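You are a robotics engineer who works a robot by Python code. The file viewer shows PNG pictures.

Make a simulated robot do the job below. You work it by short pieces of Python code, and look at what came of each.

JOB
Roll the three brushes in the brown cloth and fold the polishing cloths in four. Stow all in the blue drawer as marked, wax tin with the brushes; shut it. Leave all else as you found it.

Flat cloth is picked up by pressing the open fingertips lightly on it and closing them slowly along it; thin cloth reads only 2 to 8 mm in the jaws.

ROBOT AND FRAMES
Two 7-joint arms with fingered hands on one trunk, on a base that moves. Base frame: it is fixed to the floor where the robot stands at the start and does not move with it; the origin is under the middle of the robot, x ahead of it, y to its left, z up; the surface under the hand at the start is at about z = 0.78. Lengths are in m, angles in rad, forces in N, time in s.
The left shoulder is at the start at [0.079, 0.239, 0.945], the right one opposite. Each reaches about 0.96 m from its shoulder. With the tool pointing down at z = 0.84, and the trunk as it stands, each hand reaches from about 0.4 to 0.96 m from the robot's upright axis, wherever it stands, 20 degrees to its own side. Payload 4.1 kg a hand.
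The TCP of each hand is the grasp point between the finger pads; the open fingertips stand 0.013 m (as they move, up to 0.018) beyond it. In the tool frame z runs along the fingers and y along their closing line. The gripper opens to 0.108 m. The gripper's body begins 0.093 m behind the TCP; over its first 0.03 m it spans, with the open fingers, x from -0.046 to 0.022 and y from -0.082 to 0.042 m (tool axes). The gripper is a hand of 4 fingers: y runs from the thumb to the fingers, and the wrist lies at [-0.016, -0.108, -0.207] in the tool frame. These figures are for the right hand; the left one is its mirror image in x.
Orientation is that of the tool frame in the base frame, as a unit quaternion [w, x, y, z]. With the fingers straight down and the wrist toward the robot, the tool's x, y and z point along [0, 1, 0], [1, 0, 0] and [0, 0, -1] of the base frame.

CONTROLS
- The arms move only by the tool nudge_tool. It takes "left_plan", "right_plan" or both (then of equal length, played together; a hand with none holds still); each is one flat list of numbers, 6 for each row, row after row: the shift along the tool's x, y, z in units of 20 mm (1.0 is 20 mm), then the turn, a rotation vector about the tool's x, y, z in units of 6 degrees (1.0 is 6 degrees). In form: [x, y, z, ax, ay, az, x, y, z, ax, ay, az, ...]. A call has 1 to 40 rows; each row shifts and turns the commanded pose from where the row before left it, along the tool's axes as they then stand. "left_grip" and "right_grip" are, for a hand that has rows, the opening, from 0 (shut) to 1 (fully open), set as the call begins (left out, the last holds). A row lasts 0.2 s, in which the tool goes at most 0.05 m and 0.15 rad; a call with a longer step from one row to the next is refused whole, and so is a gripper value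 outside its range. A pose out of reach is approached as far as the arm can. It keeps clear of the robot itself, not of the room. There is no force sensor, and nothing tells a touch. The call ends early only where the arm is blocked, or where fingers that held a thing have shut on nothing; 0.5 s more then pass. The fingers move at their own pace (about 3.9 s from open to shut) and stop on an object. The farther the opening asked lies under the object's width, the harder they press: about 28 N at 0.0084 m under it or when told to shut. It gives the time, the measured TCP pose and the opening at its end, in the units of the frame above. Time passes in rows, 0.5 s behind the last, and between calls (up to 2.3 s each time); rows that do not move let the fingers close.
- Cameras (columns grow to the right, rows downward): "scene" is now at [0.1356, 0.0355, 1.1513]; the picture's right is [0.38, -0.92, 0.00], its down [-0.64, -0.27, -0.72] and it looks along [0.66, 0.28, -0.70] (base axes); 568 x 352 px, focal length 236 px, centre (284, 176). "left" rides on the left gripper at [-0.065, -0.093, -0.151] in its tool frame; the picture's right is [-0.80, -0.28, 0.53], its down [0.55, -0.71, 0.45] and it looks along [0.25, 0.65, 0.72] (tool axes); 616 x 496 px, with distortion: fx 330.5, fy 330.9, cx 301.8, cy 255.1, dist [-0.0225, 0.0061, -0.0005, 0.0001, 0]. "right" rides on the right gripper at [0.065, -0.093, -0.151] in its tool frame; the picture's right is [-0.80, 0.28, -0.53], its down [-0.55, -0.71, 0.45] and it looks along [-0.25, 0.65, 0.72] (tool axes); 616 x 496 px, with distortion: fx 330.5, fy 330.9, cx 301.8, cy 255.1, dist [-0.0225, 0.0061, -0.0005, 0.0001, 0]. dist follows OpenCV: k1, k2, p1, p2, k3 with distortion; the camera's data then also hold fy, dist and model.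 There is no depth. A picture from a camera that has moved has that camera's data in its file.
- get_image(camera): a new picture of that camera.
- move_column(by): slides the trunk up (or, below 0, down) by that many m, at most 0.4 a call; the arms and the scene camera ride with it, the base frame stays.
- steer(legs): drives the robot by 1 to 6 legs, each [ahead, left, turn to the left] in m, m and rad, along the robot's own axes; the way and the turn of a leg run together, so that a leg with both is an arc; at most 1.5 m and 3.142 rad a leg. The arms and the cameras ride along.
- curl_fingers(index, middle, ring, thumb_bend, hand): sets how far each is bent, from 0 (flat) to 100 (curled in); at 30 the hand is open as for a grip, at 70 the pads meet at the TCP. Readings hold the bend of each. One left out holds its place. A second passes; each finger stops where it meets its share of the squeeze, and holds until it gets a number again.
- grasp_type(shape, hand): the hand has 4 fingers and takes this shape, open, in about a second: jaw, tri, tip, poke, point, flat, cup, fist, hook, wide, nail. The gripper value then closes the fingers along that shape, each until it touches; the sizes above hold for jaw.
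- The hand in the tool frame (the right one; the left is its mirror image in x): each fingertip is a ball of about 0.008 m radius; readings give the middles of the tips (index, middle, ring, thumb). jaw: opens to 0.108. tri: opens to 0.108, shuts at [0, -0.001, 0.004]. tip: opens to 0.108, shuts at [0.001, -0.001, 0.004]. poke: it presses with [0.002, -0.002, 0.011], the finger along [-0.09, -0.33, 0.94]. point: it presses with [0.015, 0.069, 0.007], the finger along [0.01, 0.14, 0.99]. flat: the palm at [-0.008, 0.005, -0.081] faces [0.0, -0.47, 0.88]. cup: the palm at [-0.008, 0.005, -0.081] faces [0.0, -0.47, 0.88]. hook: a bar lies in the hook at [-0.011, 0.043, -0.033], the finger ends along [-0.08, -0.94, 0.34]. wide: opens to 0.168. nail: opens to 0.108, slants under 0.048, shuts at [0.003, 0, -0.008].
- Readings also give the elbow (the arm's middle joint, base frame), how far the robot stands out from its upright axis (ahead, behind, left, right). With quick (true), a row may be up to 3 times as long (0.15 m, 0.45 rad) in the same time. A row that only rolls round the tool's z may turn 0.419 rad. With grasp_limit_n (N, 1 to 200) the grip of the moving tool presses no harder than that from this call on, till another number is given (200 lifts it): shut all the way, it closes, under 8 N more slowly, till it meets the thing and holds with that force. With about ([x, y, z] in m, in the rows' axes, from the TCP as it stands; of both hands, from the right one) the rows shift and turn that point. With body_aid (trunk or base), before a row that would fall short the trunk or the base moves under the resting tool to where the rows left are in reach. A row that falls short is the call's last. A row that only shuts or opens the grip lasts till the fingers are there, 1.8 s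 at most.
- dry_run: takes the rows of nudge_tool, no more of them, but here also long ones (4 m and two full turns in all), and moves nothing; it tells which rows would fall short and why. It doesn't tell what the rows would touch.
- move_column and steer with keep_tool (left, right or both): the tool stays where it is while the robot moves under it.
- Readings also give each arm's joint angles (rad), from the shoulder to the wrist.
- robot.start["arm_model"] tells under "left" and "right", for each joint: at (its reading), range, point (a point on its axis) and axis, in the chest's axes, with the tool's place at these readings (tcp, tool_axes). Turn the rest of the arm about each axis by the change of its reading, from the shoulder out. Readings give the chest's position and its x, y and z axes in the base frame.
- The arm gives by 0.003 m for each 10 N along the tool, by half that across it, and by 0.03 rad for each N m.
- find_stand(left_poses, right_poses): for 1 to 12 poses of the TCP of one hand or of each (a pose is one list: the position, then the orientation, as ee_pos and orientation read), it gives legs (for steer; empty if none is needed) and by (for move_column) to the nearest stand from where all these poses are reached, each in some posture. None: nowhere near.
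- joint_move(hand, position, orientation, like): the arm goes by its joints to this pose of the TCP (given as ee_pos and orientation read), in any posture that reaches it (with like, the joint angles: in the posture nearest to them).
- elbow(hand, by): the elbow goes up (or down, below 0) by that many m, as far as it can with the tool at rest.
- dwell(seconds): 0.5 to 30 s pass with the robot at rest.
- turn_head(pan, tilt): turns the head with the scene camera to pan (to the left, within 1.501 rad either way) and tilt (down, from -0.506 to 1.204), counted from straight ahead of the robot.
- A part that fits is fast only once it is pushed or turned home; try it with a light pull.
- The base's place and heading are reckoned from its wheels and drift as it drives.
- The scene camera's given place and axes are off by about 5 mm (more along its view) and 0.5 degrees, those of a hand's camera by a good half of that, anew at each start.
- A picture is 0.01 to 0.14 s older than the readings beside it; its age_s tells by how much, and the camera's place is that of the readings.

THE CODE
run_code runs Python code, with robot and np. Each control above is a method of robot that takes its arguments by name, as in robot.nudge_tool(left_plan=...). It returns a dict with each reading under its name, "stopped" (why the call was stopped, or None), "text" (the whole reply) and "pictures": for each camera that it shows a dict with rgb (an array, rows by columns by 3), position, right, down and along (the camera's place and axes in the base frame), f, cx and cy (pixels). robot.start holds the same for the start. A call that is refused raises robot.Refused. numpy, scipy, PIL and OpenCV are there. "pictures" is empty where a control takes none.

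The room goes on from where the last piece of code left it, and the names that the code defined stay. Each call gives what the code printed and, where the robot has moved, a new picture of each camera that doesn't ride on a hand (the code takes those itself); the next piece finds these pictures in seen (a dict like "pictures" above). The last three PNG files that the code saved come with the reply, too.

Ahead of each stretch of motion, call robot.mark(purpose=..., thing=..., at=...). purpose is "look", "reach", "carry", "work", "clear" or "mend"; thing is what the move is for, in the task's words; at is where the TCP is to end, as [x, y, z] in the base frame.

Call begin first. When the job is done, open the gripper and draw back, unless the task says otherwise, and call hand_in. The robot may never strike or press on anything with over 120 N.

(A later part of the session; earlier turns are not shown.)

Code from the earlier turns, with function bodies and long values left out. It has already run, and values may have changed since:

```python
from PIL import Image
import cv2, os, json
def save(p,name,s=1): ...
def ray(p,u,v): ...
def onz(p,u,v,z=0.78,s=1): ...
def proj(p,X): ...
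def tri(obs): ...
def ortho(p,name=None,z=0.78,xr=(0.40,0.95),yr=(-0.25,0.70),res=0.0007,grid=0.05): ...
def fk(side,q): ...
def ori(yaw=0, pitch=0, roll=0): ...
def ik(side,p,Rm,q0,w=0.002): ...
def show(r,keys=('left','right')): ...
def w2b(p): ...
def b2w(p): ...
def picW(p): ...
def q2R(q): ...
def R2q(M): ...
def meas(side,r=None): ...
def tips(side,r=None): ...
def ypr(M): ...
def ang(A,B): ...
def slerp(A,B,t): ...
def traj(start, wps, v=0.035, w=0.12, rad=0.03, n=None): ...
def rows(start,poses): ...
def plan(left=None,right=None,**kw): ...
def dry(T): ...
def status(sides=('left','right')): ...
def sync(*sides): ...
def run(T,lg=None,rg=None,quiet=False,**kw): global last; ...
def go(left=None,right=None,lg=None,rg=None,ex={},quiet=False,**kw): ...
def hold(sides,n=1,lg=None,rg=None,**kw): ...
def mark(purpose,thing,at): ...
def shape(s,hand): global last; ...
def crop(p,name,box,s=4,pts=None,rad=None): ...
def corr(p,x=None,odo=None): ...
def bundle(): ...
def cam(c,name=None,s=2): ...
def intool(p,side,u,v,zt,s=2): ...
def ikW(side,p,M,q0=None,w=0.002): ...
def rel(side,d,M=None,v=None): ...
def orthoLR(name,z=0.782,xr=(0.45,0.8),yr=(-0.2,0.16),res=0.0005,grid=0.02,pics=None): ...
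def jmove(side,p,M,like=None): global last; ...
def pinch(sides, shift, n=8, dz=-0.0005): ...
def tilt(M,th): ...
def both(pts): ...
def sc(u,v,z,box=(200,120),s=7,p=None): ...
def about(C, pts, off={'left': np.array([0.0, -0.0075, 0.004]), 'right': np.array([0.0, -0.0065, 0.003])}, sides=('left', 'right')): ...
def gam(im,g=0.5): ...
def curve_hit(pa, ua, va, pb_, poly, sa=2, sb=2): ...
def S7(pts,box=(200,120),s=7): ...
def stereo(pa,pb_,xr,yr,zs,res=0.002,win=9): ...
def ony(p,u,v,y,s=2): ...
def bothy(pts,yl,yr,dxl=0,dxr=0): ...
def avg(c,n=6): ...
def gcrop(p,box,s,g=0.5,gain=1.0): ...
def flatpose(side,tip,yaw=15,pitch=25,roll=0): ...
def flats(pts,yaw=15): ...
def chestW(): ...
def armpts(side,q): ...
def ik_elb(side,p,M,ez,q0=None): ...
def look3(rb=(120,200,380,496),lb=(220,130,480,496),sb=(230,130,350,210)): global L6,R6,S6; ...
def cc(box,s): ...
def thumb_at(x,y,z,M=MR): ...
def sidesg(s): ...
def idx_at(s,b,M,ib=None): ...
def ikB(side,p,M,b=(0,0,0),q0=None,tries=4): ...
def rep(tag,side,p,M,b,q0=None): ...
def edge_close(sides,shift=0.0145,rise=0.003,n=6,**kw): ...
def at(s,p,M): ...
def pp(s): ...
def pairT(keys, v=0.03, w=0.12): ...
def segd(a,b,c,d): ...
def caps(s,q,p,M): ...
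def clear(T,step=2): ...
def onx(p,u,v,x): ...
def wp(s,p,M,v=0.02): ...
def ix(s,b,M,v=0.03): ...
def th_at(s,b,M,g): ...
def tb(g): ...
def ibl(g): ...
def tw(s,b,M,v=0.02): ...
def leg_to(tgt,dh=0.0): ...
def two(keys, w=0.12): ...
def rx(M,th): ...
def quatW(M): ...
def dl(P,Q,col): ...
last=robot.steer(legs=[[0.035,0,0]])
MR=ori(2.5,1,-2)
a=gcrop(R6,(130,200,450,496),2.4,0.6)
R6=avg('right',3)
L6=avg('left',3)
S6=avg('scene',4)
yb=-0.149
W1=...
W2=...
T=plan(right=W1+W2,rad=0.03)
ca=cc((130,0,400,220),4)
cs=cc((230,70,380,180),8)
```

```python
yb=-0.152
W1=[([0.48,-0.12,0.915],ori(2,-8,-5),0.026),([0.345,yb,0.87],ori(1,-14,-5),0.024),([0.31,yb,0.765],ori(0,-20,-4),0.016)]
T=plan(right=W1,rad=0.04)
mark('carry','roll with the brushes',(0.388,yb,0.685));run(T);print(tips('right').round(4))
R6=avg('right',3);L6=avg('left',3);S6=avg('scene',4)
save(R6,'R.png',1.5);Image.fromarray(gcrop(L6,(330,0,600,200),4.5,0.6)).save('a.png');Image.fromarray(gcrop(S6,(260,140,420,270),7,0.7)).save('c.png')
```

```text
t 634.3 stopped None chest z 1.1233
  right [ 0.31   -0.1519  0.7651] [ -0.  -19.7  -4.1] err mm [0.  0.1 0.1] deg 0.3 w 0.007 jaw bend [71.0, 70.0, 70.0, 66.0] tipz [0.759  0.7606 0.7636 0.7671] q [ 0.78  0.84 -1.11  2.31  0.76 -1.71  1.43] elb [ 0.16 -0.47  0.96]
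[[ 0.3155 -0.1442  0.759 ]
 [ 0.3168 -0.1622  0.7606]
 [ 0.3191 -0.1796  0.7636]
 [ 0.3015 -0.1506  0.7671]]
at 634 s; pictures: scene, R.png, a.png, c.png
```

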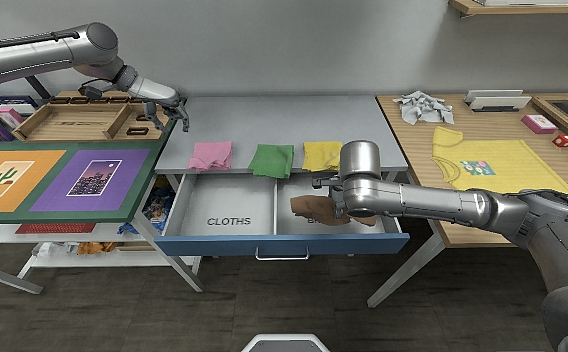

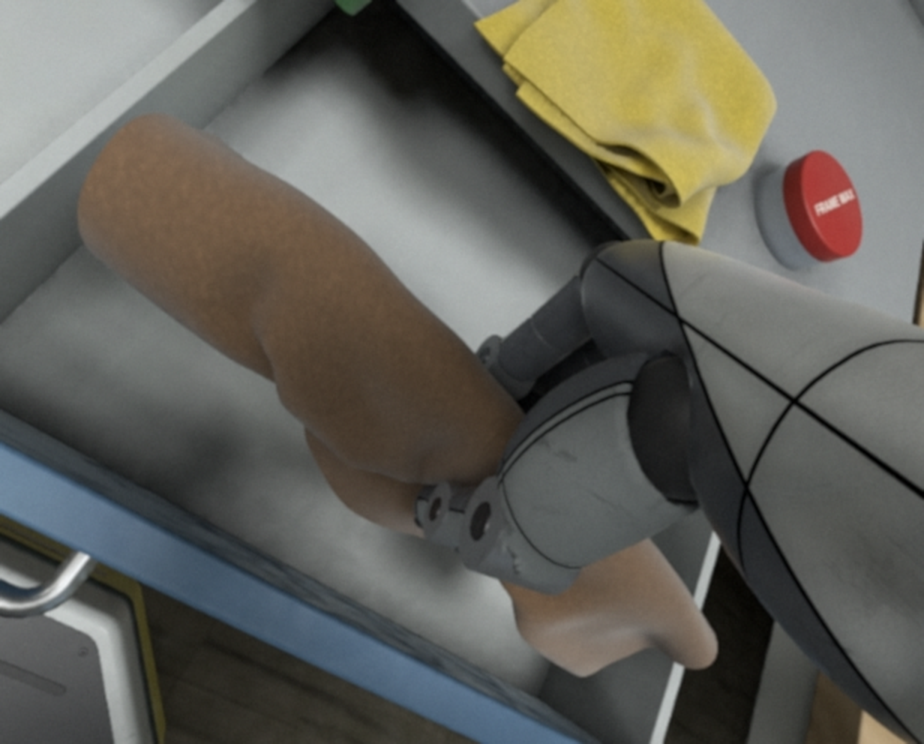

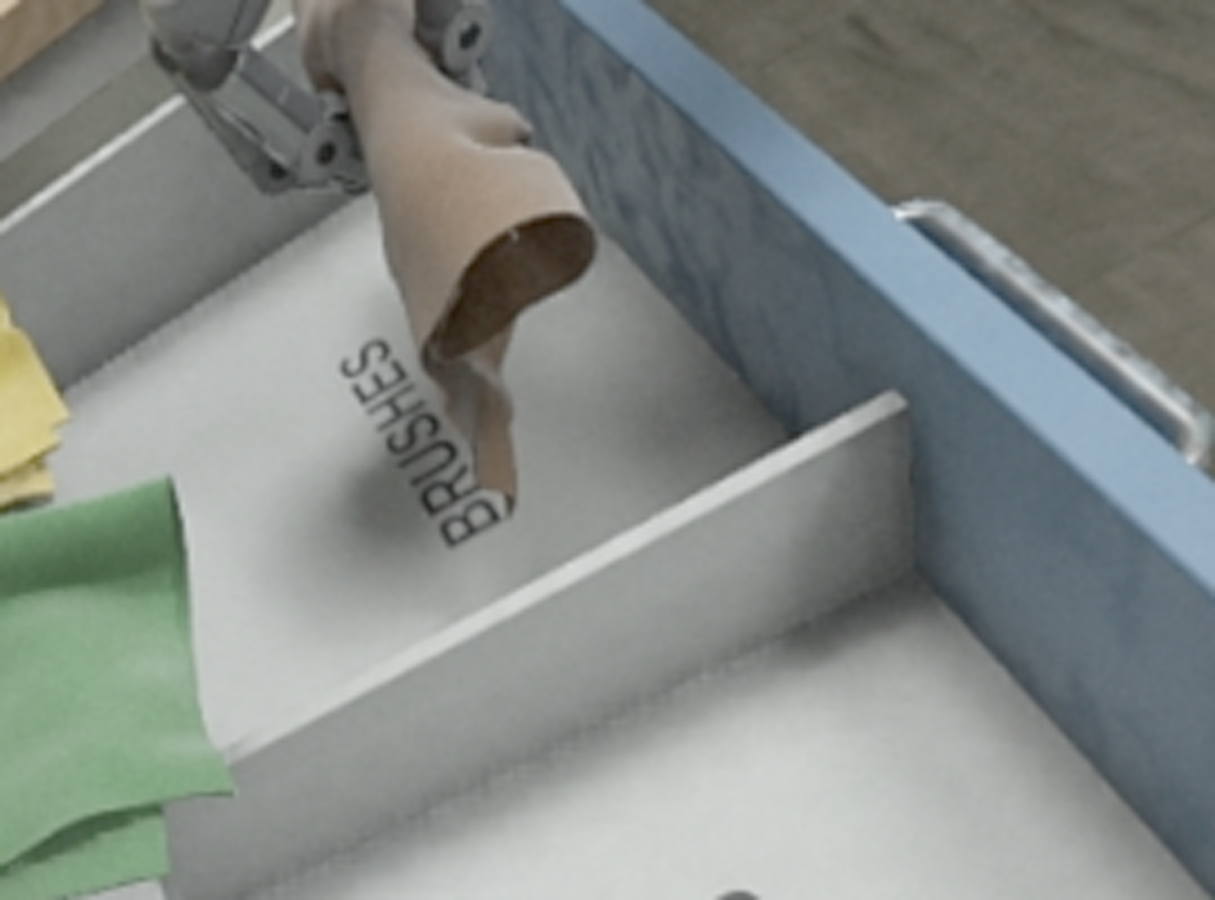

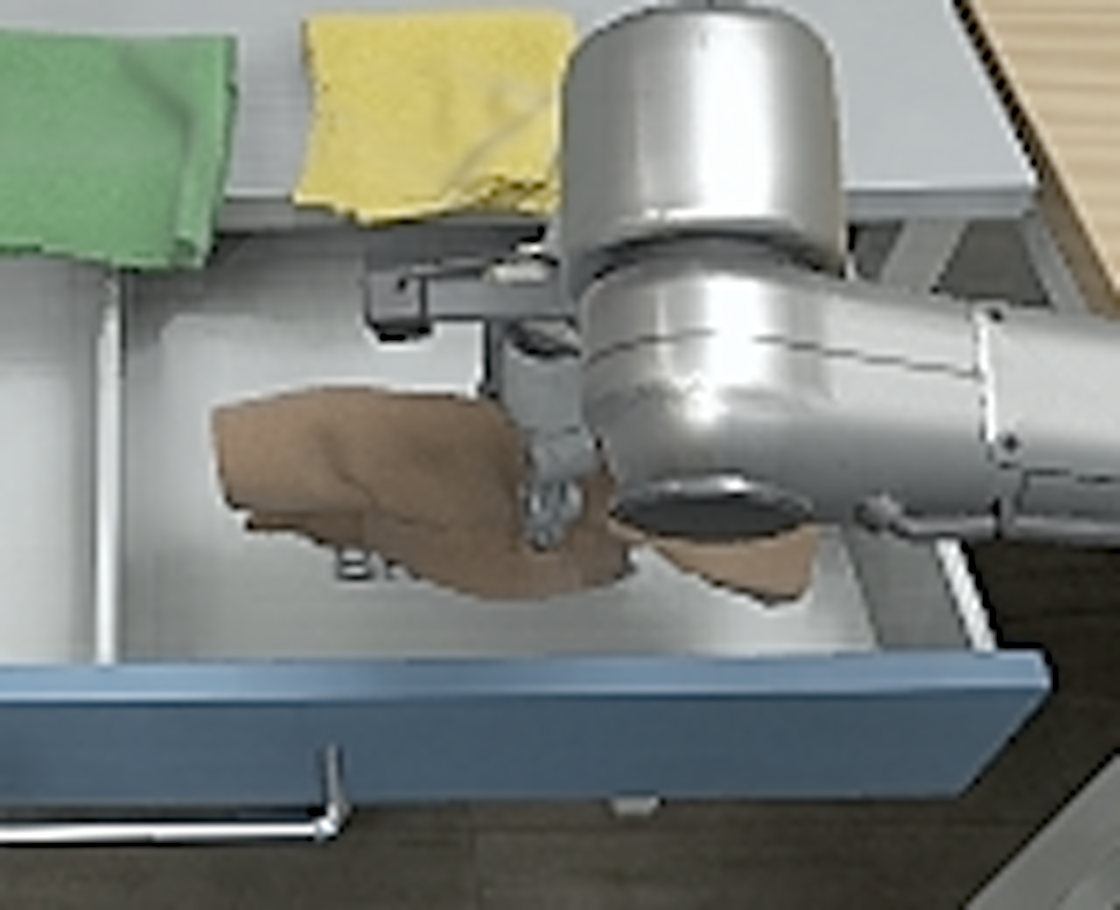

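```python
ca=cc((330,0,600,200),4.5);cs=cc((260,140,420,270),7)
print('tail L',tri([(L6,*ca(512,497),1),(S6,*cs(245,527),1)]))
print('tail mid',tri([(R6,380,525,1.5),(S6,*cs(510,600),1)]))
print('left end near',tri([(L6,*ca(596,250),1),(R6,82,215,1.5)]),'right end',tri([(R6,582,676,1.5),(S6,*cs(778,605),1)]))
print('tin top',[onz(R6,832,204,z,1.5).round(3) for z in (0.80,0.805,0.81)],tri([(R6,833,203,1.5),(L6,421,100,1.5)]))
print('floor pts',[onz(R6,u,v,0.659,1.5).round(3) for u,v in [(540,695),(20,305),(240,92)]])
Image.fromarray(gcrop(R6,(480,85,600,195),8,0.8)).save('b.png')
```

```text
tail L (array([ 0.3402, -0.0343,  0.704 ]), [0.0007, 0.0007])
tail mid (array([ 0.2852, -0.1415,  0.7378]), [0.004, 0.004])
left end near (array([ 0.3078, -0.0185,  0.7799]), [0.0013, 0.0013]) right end (array([ 0.2723, -0.2393,  0.7599]), [0.0047, 0.0047])
tin top [array([ 0.548, -0.26 ,  0.8  ]), array([ 0.537, -0.253,  0.805]), array([ 0.526, -0.246,  0.81 ])] (array([ 0.5418, -0.2551,  0.8011]), [0.0024, 0.0024])
floor pts [array([ 0.256, -0.32 ,  0.659]), array([0.291, 0.02 , 0.659]), array([0.447, 0.022, 0.659])]
at 634 s; pictures: b.png
```

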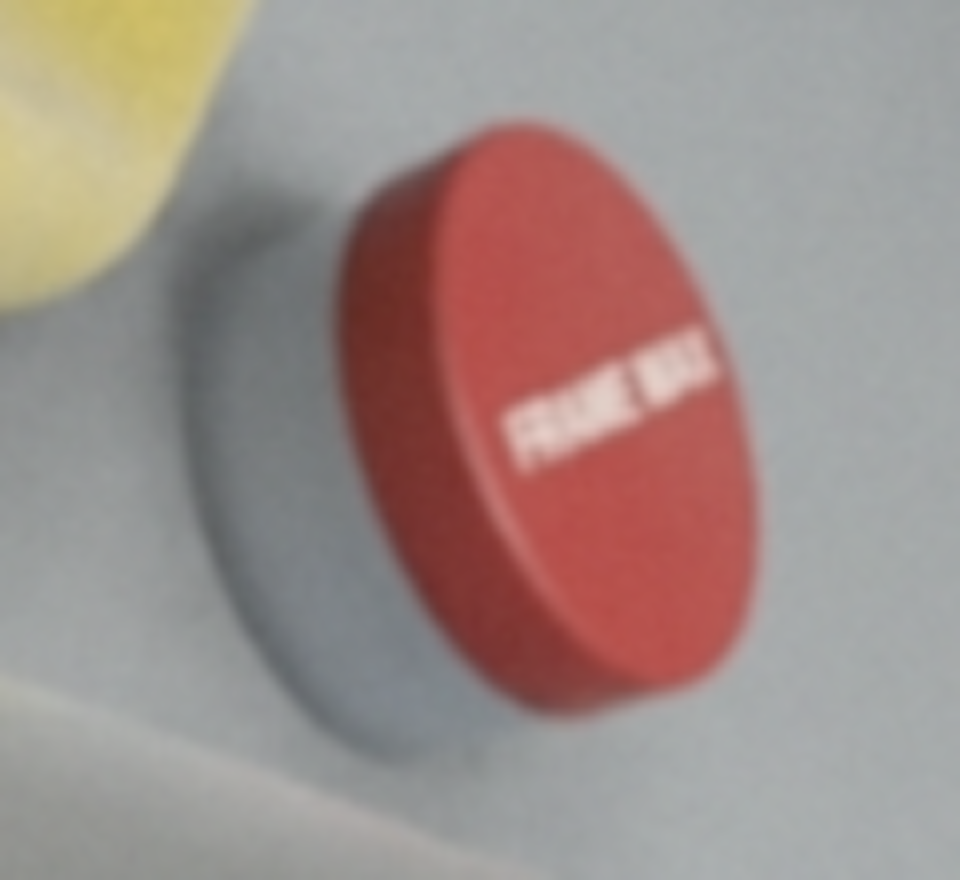

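```python
W2=[([0.305,yb,0.728],ori(0,-22,-4),0.012),([0.32,yb,0.712],ori(0,-22,-4),0.011),([0.358,yb,0.698],ori(0,-17,-3),0.011),([0.392,yb,0.686],ori(0,-6,-2),0.01),([0.393,yb,0.679],ori(0,8,-1),0.007)]
T=plan(right=W2,rad=0.015,w=0.09);dry(T);run(T);print(tips('right').round(4))
R6=avg('right',3);L6=avg('left',3);S6=avg('scene',4)
save(R6,'R.png',1.5);Image.fromarray(gcrop(L6,(300,20,520,200),5.5,0.6)).save('a.png');Image.fromarray(gcrop(S6,(260,140,420,270),7,0.7)).save('c.png')
```

```text
DRY 15 rows: every row is in reach
right fingertips at the last pose, as now bent (base frame): [[0.498, 0.092, 0.676], [0.501, 0.074, 0.677], [0.503, 0.056, 0.68], [0.483, 0.083, 0.676]]
t 638.0 stopped None chest z 1.1223
  right [ 0.3925 -0.1521  0.6796] [ 0.1  7.9 -1. ] err mm [-0.5 -0.1  0.6] deg 0.2 w 0.0064 jaw bend [71.0, 70.0, 70.0, 67.0] tipz [0.6772 0.678  0.6814 0.678 ] q [ 0.57  0.77 -1.24  2.03 -0.02 -1.32  1.48] elb [ 0.11 -0.47  0.89]
[[ 0.4001 -0.1441  0.6772]
 [ 0.4    -0.1624  0.678 ]
 [ 0.3999 -0.1795  0.6814]
 [ 0.3848 -0.1511  0.678 ]]
at 638 s; pictures: scene, R.png, a.png, c.png
```

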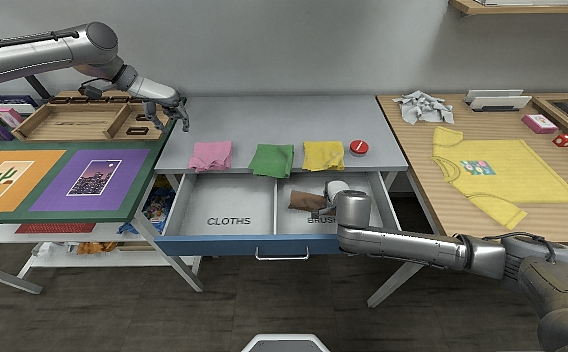

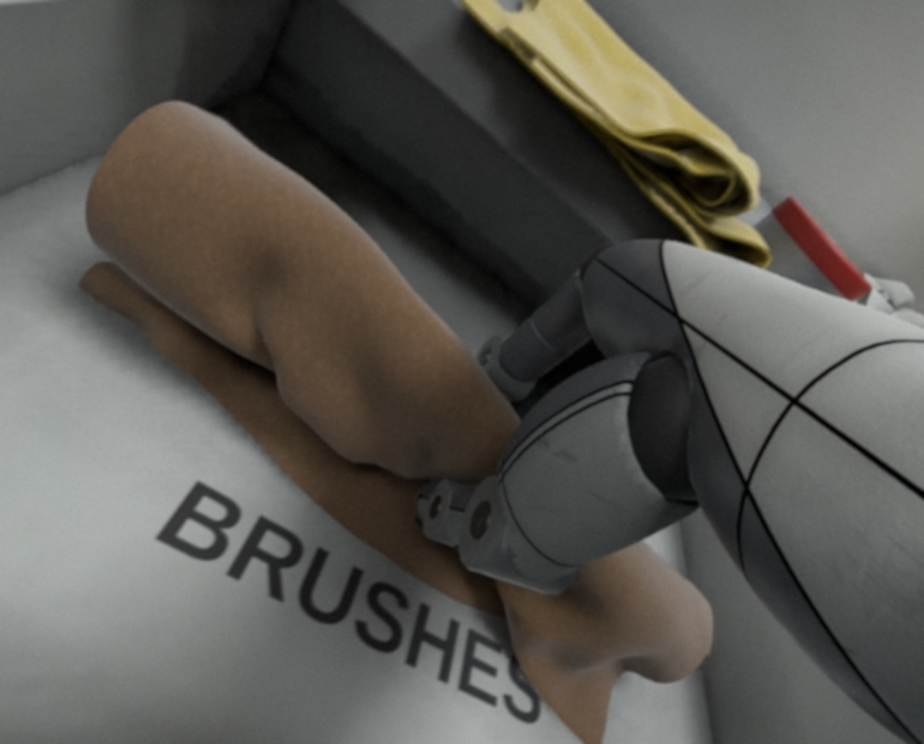

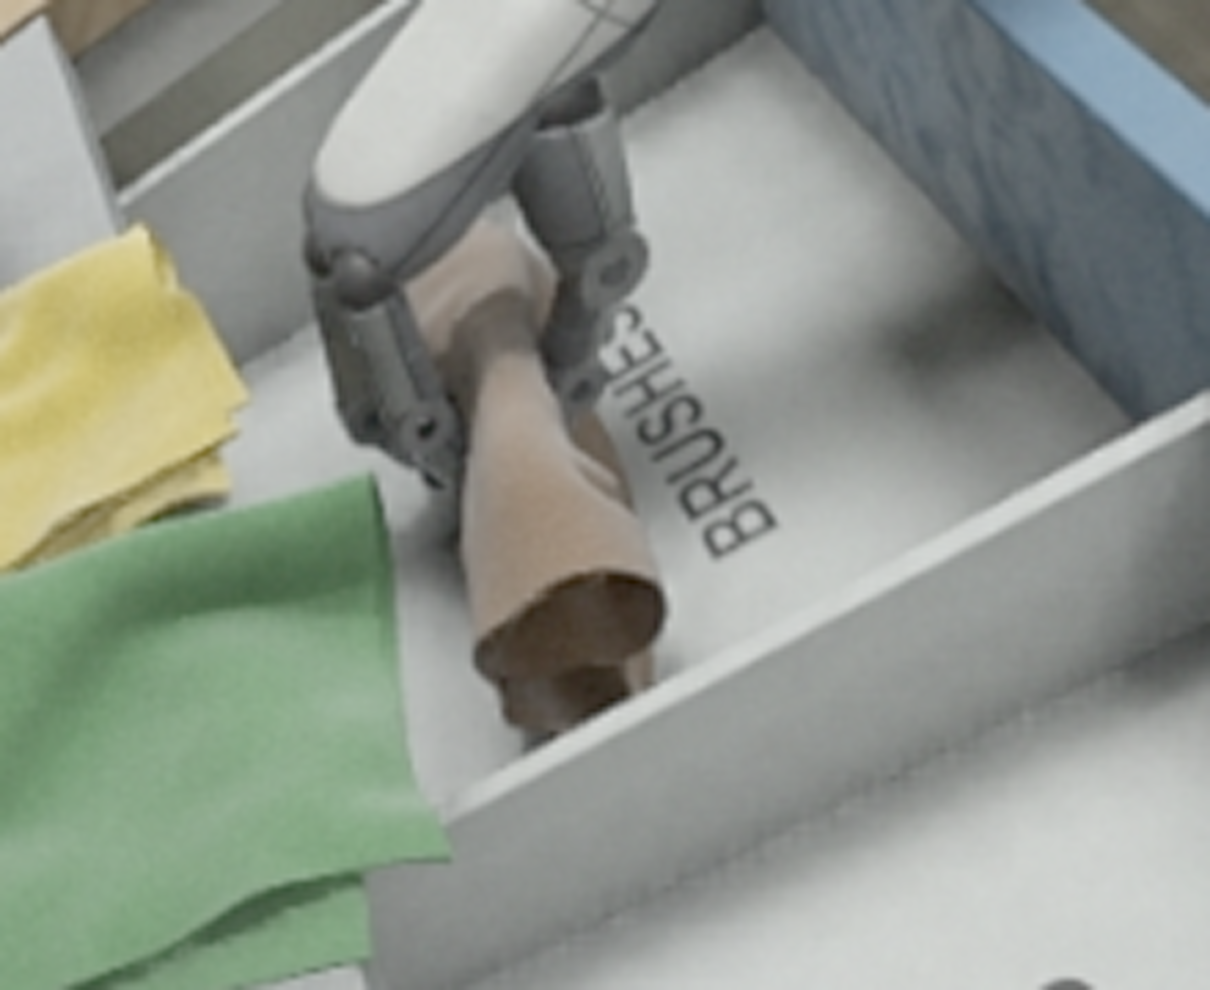

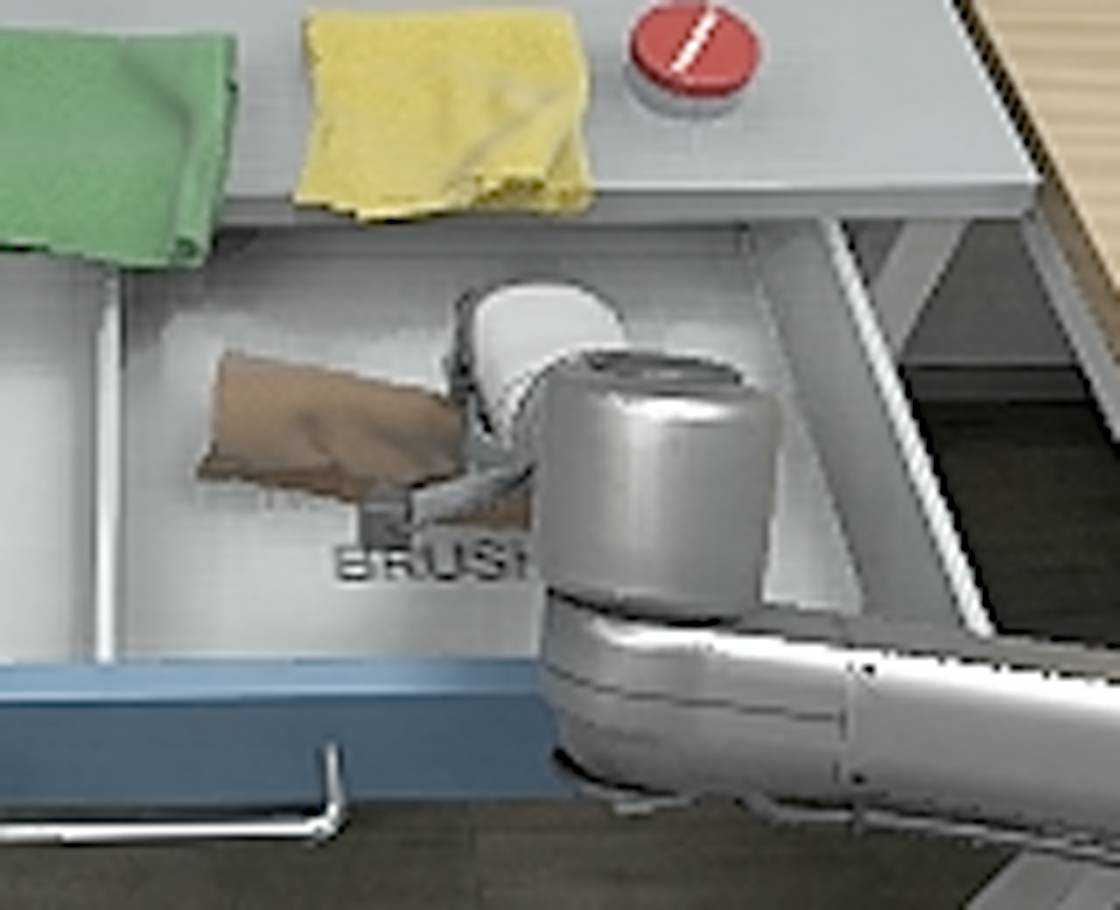

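```python
mark('clear','roll with the brushes',(0.385,yb,0.80))
T=plan(right=[([0.392,yb,0.675],ori(0,11,-1),0.002)],n=3);T['right']+=[T['right'][-1]]*7
run(T,rg=0.54,grasp_limit_n=200);print(tips('right').round(4))
R6=avg('right',2);L6=avg('left',2);a=np.hstack([gcrop(L6,(300,20,520,200),3.5,0.6),cv2.resize(gcrop(R6,(0,0,616,496),1,0.6),(782,630))]);Image.fromarray(a).save('a.png')
```

```text
t 640.5 stopped None chest z 1.1228
  right [ 0.3939 -0.151   0.681 ] [ 0.1 10.6 -0.9] err mm [1.9 1.  6. ] deg 0.4 w 0.064 jaw bend [49.0, 48.0, 49.0, 42.0] tipz [0.6842 0.6846 0.6883 0.6718] q [ 0.56  0.77 -1.25  2.02 -0.09 -1.31  1.5 ] elb [ 0.1  -0.47  0.89]
[[ 0.4298 -0.1437  0.6842]
 [ 0.4315 -0.1616  0.6846]
 [ 0.4303 -0.1795  0.6883]
 [ 0.3567 -0.156   0.6718]]
at 640 s; pictures: scene, a.png
```

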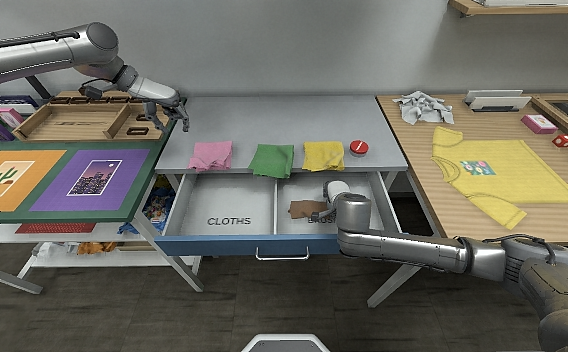

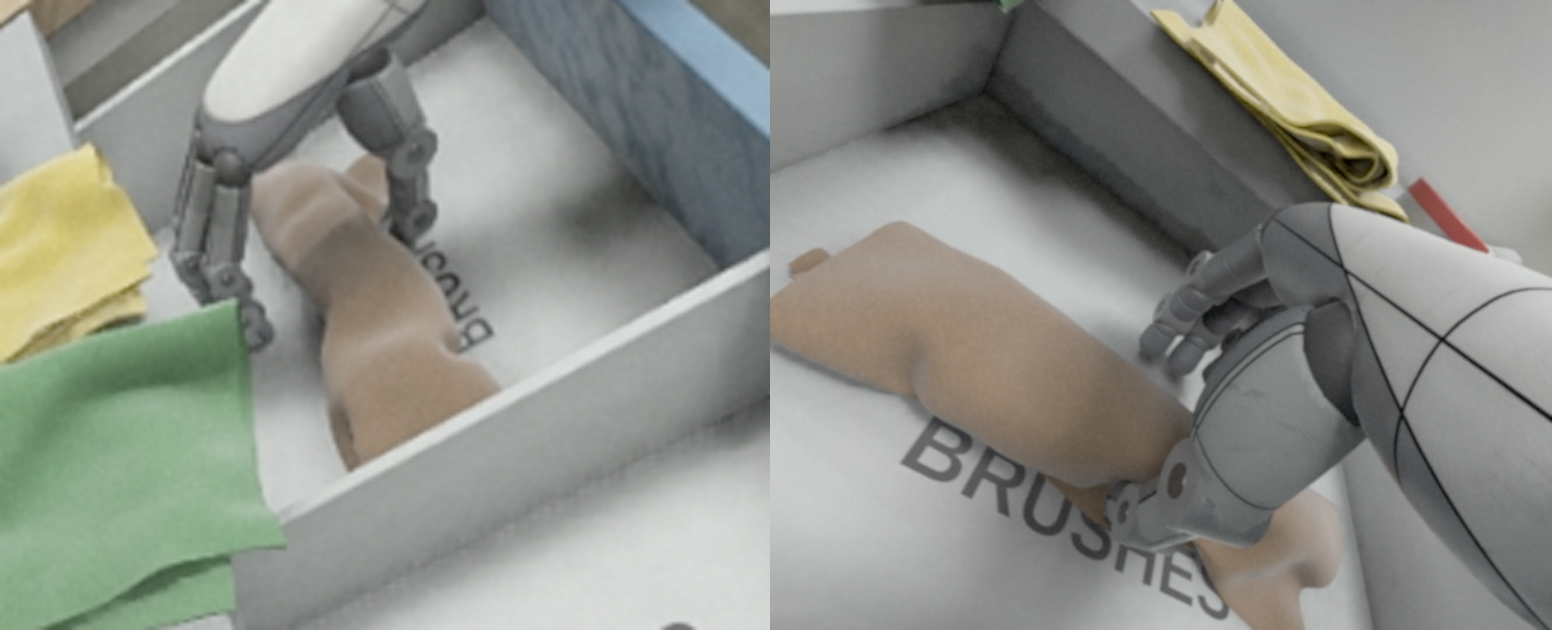

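```python
T=plan(right=[([0.389,yb,0.69],ori(0,11,-1),0.006),([0.386,yb,0.735],ori(0,11,-1),0.014),([0.385,yb-0.005,0.79],ori(3,10,0),0.025)],rad=0.01)
run(T,quiet=True)
R6=avg('right',3);L6=avg('left',3);Rroll=R6;Lroll=L6
save(R6,'R.png',1.5)
MT=ori(22,1,0)
mark('reach','wax tin',(0.538,-0.25,0.80))
T=plan(right=[([0.42,-0.19,0.85],ori(10,6,0),0.03),([0.535,-0.25,0.848],MT,0.028)],rad=0.04);dry(T);run(T,rg=0.8)
R6=avg('right',3);L6=avg('left',3);S6=avg('scene',4)
Image.fromarray(gcrop(R6,(130,200,450,496),3,0.7)).save('b.png');Image.fromarray(gcrop(L6,(300,20,520,200),5.5,0.6)).save('a.png')
```

```text
DRY 8 rows: every row is in reach
right fingertips at the last pose, as now bent (base frame): [[0.67, 0.021, 0.844], [0.679, 0.005, 0.844], [0.687, -0.011, 0.848], [0.61, -0.023, 0.844]]
t 644.9 stopped None chest z 1.1227
  right [ 0.5349 -0.2508  0.8477] [22.   1.   0.2] err mm [-0.1 -0.8 -0.3] deg 0.2 w 0.0893 jaw bend [38.0, 38.0, 38.0, 36.0] tipz [0.8446 0.8429 0.8481 0.8435] q [ 0.98  1.07 -1.06  1.85  0.96 -0.95  0.7 ] elb [ 0.16 -0.52  1.06]
at 645 s; pictures: scene, R.png, b.png, a.png
```

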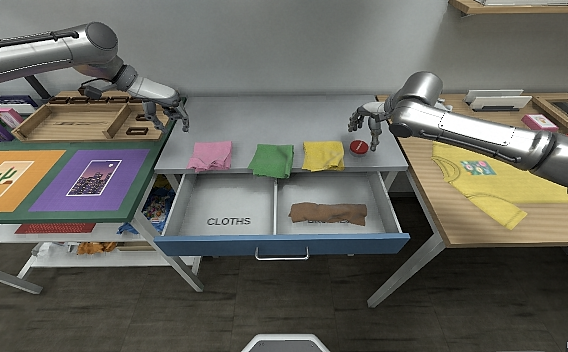

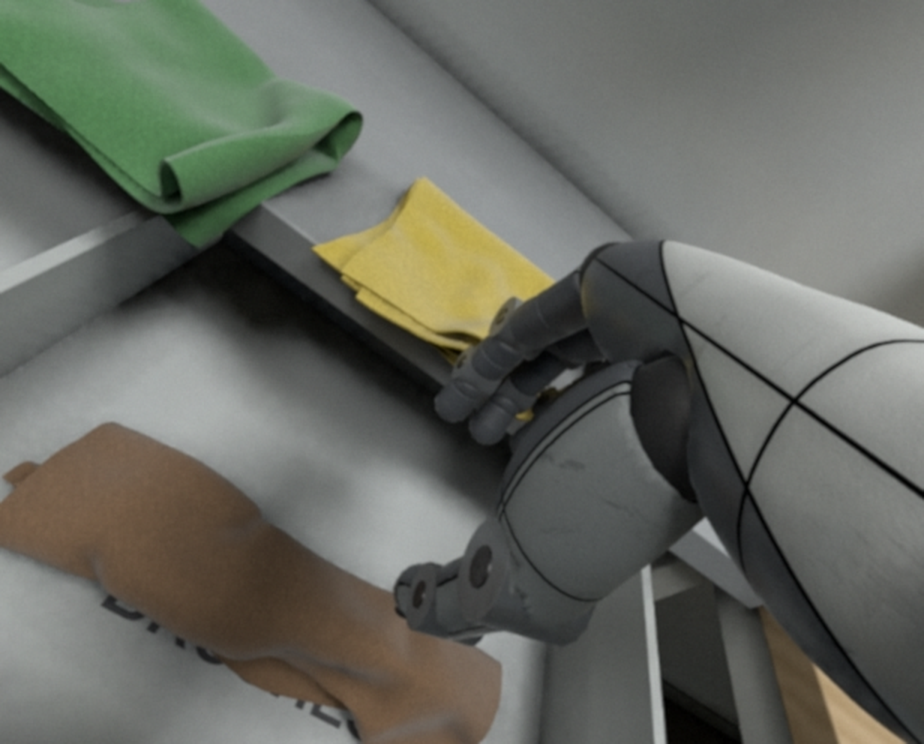

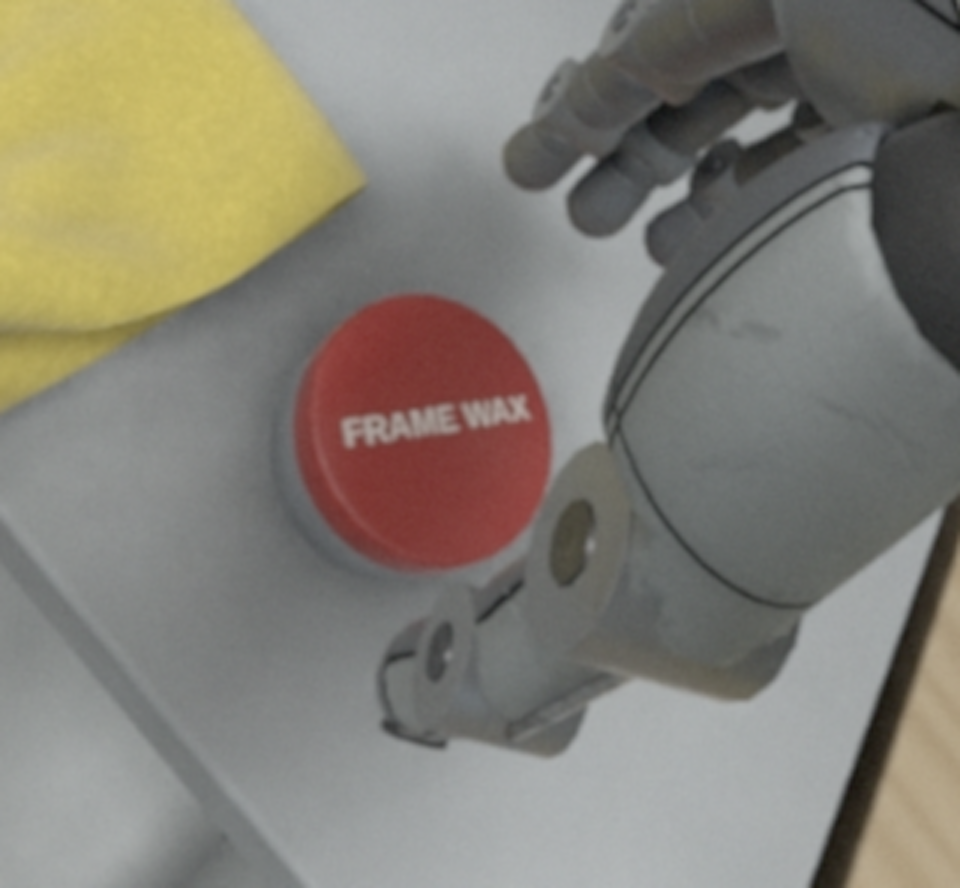

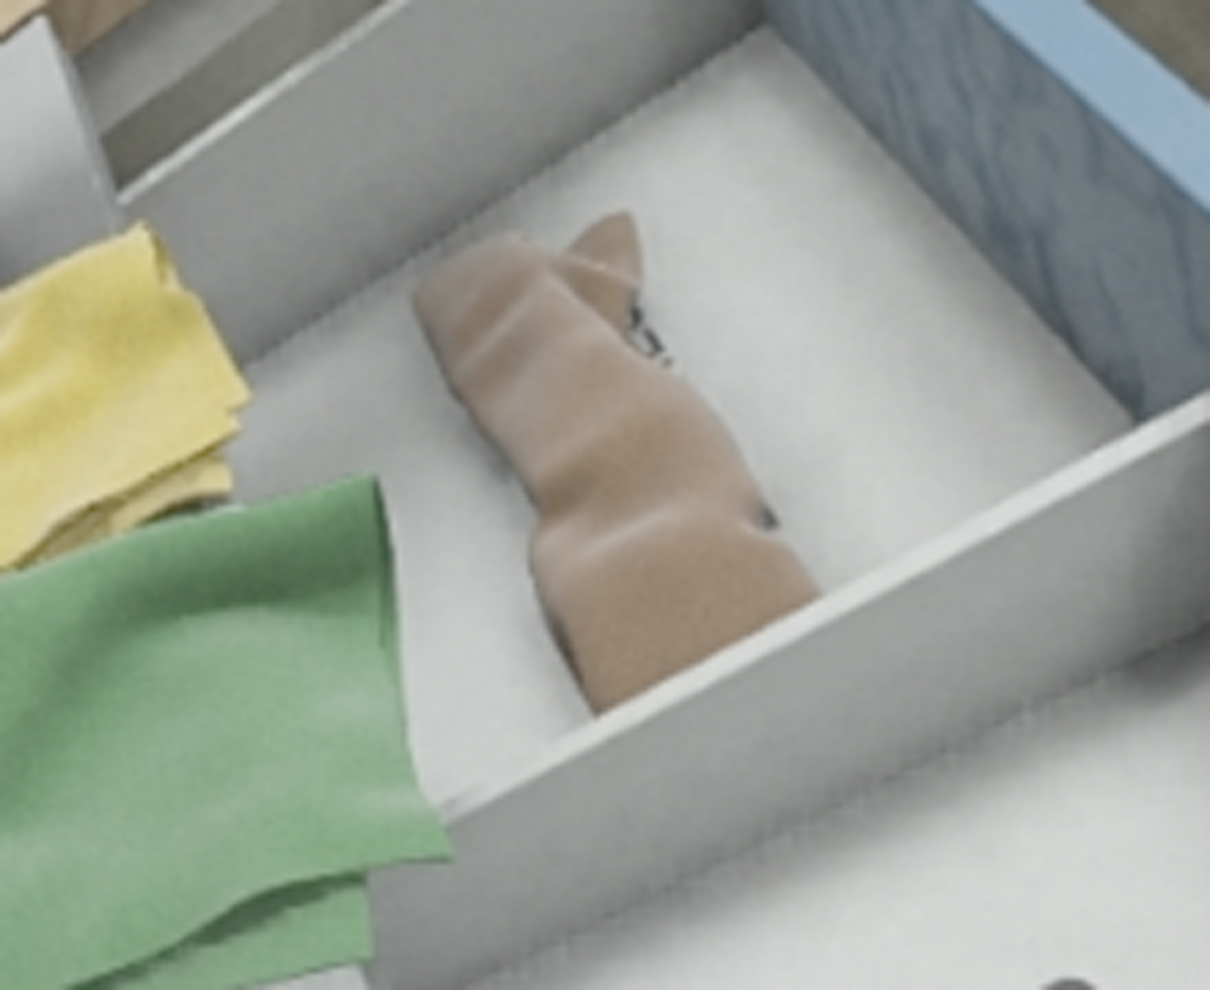

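```python
cb=cc((130,200,450,496),3)
pts=[(415,293),(552,440),(440,570),(308,410),(345,320),(520,345),(520,530),(350,530)]
for z in (0.800,0.803,0.806):
    P=np.array([onz(R6,*cb(u,v),z)[:2] for u,v in pts]);A=np.c_[2*P,np.ones(len(P))];s=np.linalg.lstsq(A,(P**2).sum(1),rcond=None)[0];print(z,s[:2].round(4),np.sqrt(s[2]+s[0]**2+s[1]**2).round(4),proj(L6,[s[0],s[1],z])*1.5)
print('base pts',[onz(R6,*cb(u,v),0.7805).round(3) for u,v in [(277,450),(310,540),(370,575)]])
print(tri([(R6,*cb(430,428),1),(L6,421,100,1.5)]))
ims=[ortho(p,None,z=0.668,xr=(0.24,0.48),yr=(-0.33,0.05),res=0.0005,grid=0.02) for p in (L6,Rroll,S6)]
Image.fromarray(np.vstack([np.hstack(ims[:2]),np.hstack([ims[2],cv2.resize(gcrop(Rroll,(0,280,95,340),8,0.6),(ims[2].shape[1],ims[2].shape[0]))])])).save('o.png')
```

```text
0.8 [ 0.5448 -0.255 ] 0.0307 [417.96269576 100.38632283]
0.803 [ 0.5429 -0.2546] 0.0302 [417.81269984  97.5735366 ]
0.806 [ 0.541  -0.2541] 0.0297 [417.66120575  94.73230834]
base pts [array([ 0.521, -0.237,  0.78 ]), array([ 0.514, -0.256,  0.78 ]), array([ 0.519, -0.271,  0.78 ])]
(array([ 0.5421, -0.2548,  0.7991]), [0.0007, 0.0007])
at 645 s; pictures: o.png
```

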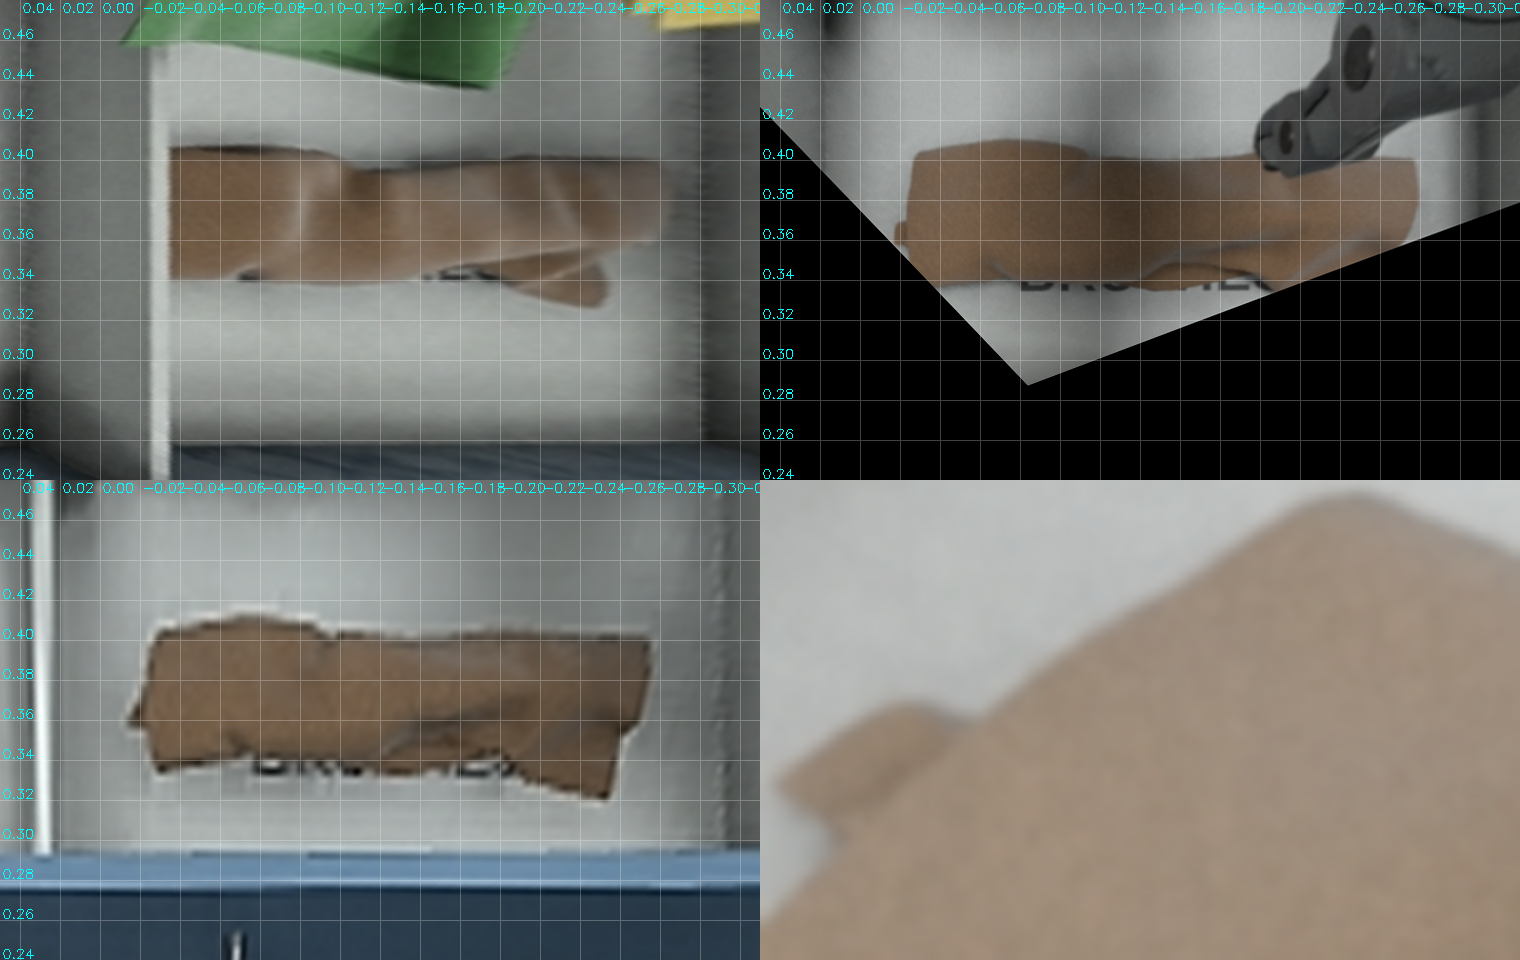

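```python
pt=np.array([0.5413,-0.2492,0.7938])
T=plan(right=[(pt+[0,0,0.02],MT,0.016),(pt,MT,0.008)],rad=0.005)
mark('reach','wax tin',pt);run(T,quiet=True)
hold(['right'],7,rg=0.4,grasp_limit_n=12);print(tips('right').round(4))
mark('carry','wax tin',(0.292,-0.11,0.676))
run(plan(right=[(pt+[0,0,0.012],MT,0.005),(pt+[-0.006,0,0.045],ori(26,1,0),0.014)],rad=0.005));print(last['right_fingertips'])
R6=avg('right',3);Image.fromarray(gcrop(R6,(130,200,450,496),3,0.7)).save('b.png')
MP=ori(88,1,0)
T=plan(right=[((0.46,-0.2,0.86),ori(45,1,0),0.03),((0.31,-0.115,0.83),ori(80,1,0),0.028),((0.292,-0.11,0.77),MP,0.02),((0.292,-0.11,0.70),MP,0.016),((0.292,-0.11,0.676),MP,0.007)],rad=0.03)
dry(T);clear(T,4)
```

```text
t 649.2 stopped None chest z 1.1227
  right [ 0.5414 -0.2495  0.7936] [22.   1.1  0.1] err mm [ 0.1 -0.3 -0.2] deg 0.2 w 0.0483 jaw bend [54.0, 52.0, 57.0, 53.0] tipz [0.7905 0.7894 0.7939 0.79  ] q [ 0.91  1.01 -1.08  1.77  0.87 -0.88  0.7 ] elb [ 0.17 -0.51  1.03]
[[ 0.566  -0.2307  0.7905]
 [ 0.5745 -0.2457  0.7894]
 [ 0.576  -0.2661  0.7939]
 [ 0.5084 -0.2675  0.79  ]]
t 650.7 stopped None chest z 1.1227
  right [ 0.535  -0.2498  0.8381] [26.   1.1  0.1] err mm [-0.3 -0.6 -0.7] deg 0.2 w 0.0483 jaw bend [54.0, 52.0, 57.0, 53.0] tipz [0.835  0.8337 0.8385 0.8345] q [ 0.96  1.07 -1.06  1.83  0.99 -0.91  0.61] elb [ 0.16 -0.52  1.06]
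[[0.0082, 0.0298, 0.0037], [-0.0103, 0.0323, 0.005], [-0.0284, 0.0259, 0.0001], [-0.0043, -0.0374, 0.0029]]
DRY 21 rows: every row is in reach
right fingertips at the last pose, as now bent (base frame): [[0.378, 0.145, 0.672], [0.396, 0.149, 0.671], [0.414, 0.144, 0.676], [0.393, 0.08, 0.672]]
0 gap 0.333 upper-upper err 0.0 0.0 elb [0.16 0.52 1.1 ] [ 0.16 -0.53  1.06]
4 gap 0.333 upper-upper err 0.0 0.0 elb [0.16 0.52 1.1 ] [ 0.14 -0.54  1.05]
8 gap 0.333 upper-upper err 0.0 0.0 elb [0.16 0.52 1.1 ] [ 0.14 -0.53  1.02]
12 gap 0.334 upper-upper err 0.0 0.0 elb [0.16 0.52 1.1 ] [ 0.13 -0.52  0.98]
16 gap 0.334 upper-upper err 0.0 0.0 elb [0.16 0.52 1.1 ] [ 0.12 -0.51  0.94]
20 gap 0.334 upper-upper err 0.0 0.0 elb [0.16 0.52 1.1 ] [ 0.11 -0.5   0.93]
20 gap 0.334 upper-upper err 0.0 0.0 elb [0.16 0.52 1.1 ] [ 0.11 -0.5   0.93]
at 651 s; pictures: scene, b.png
```

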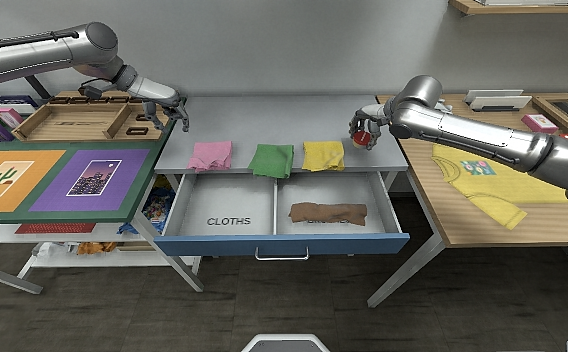

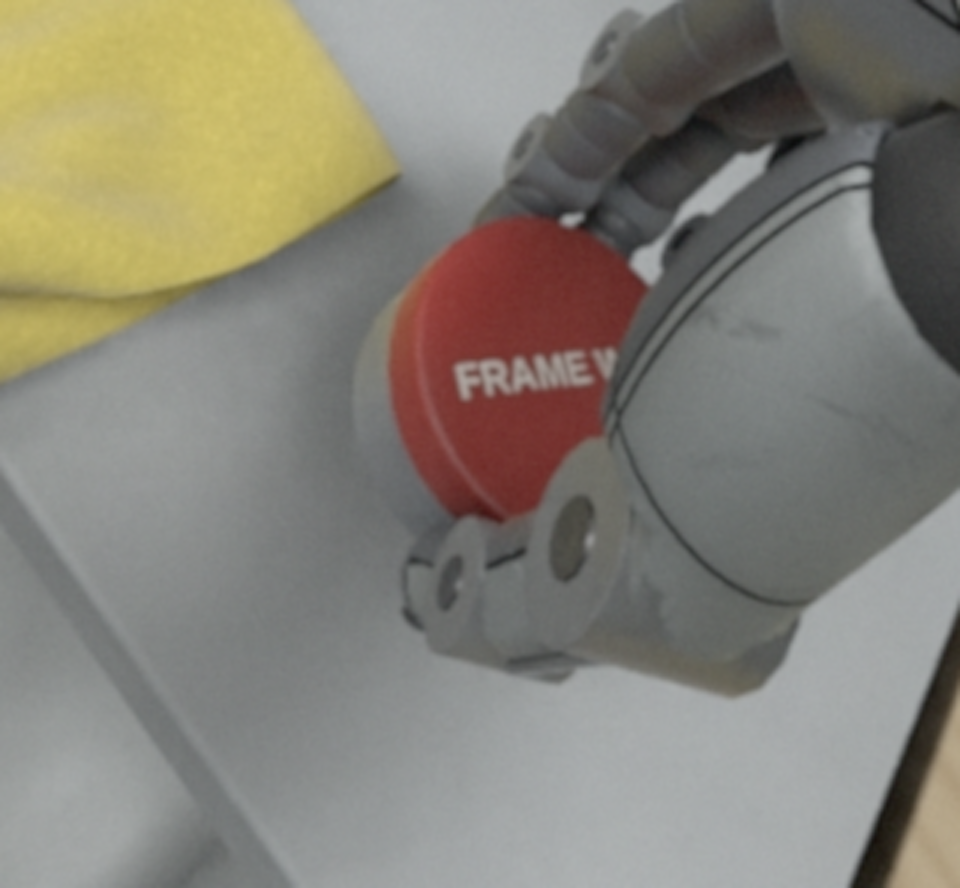

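```python
T=plan(right=[((0.46,-0.2,0.86),ori(45,1,0),0.03),((0.31,-0.115,0.83),ori(80,1,0),0.028),((0.292,-0.11,0.775),MP,0.02)],rad=0.03)
run(T)
R6=avg('right',3);L6=avg('left',3);save(R6,'R.png',1.5);Image.fromarray(gcrop(L6,(330,0,600,200),4.5,0.6)).save('a.png')
print(tips('right').round(3))
```

```text
t 653.6 stopped None chest z 1.1221
  right [ 0.292  -0.1099  0.7746] [88.3  0.9  0.1] err mm [ 0.   0.1 -0.4] deg 0.3 w 0.0483 jaw bend [54.0, 52.0, 57.0, 53.0] tipz [0.7714 0.7701 0.7747 0.7711] q [ 0.92  1.08 -1.25  2.29  1.3  -0.79 -0.2 ] elb [ 0.15 -0.53  1.04]
[[ 0.285 -0.08   0.771]
 [ 0.303 -0.078  0.77 ]
 [ 0.321 -0.086  0.775]
 [ 0.295 -0.147  0.771]]
at 654 s; pictures: scene, R.png, a.png
```

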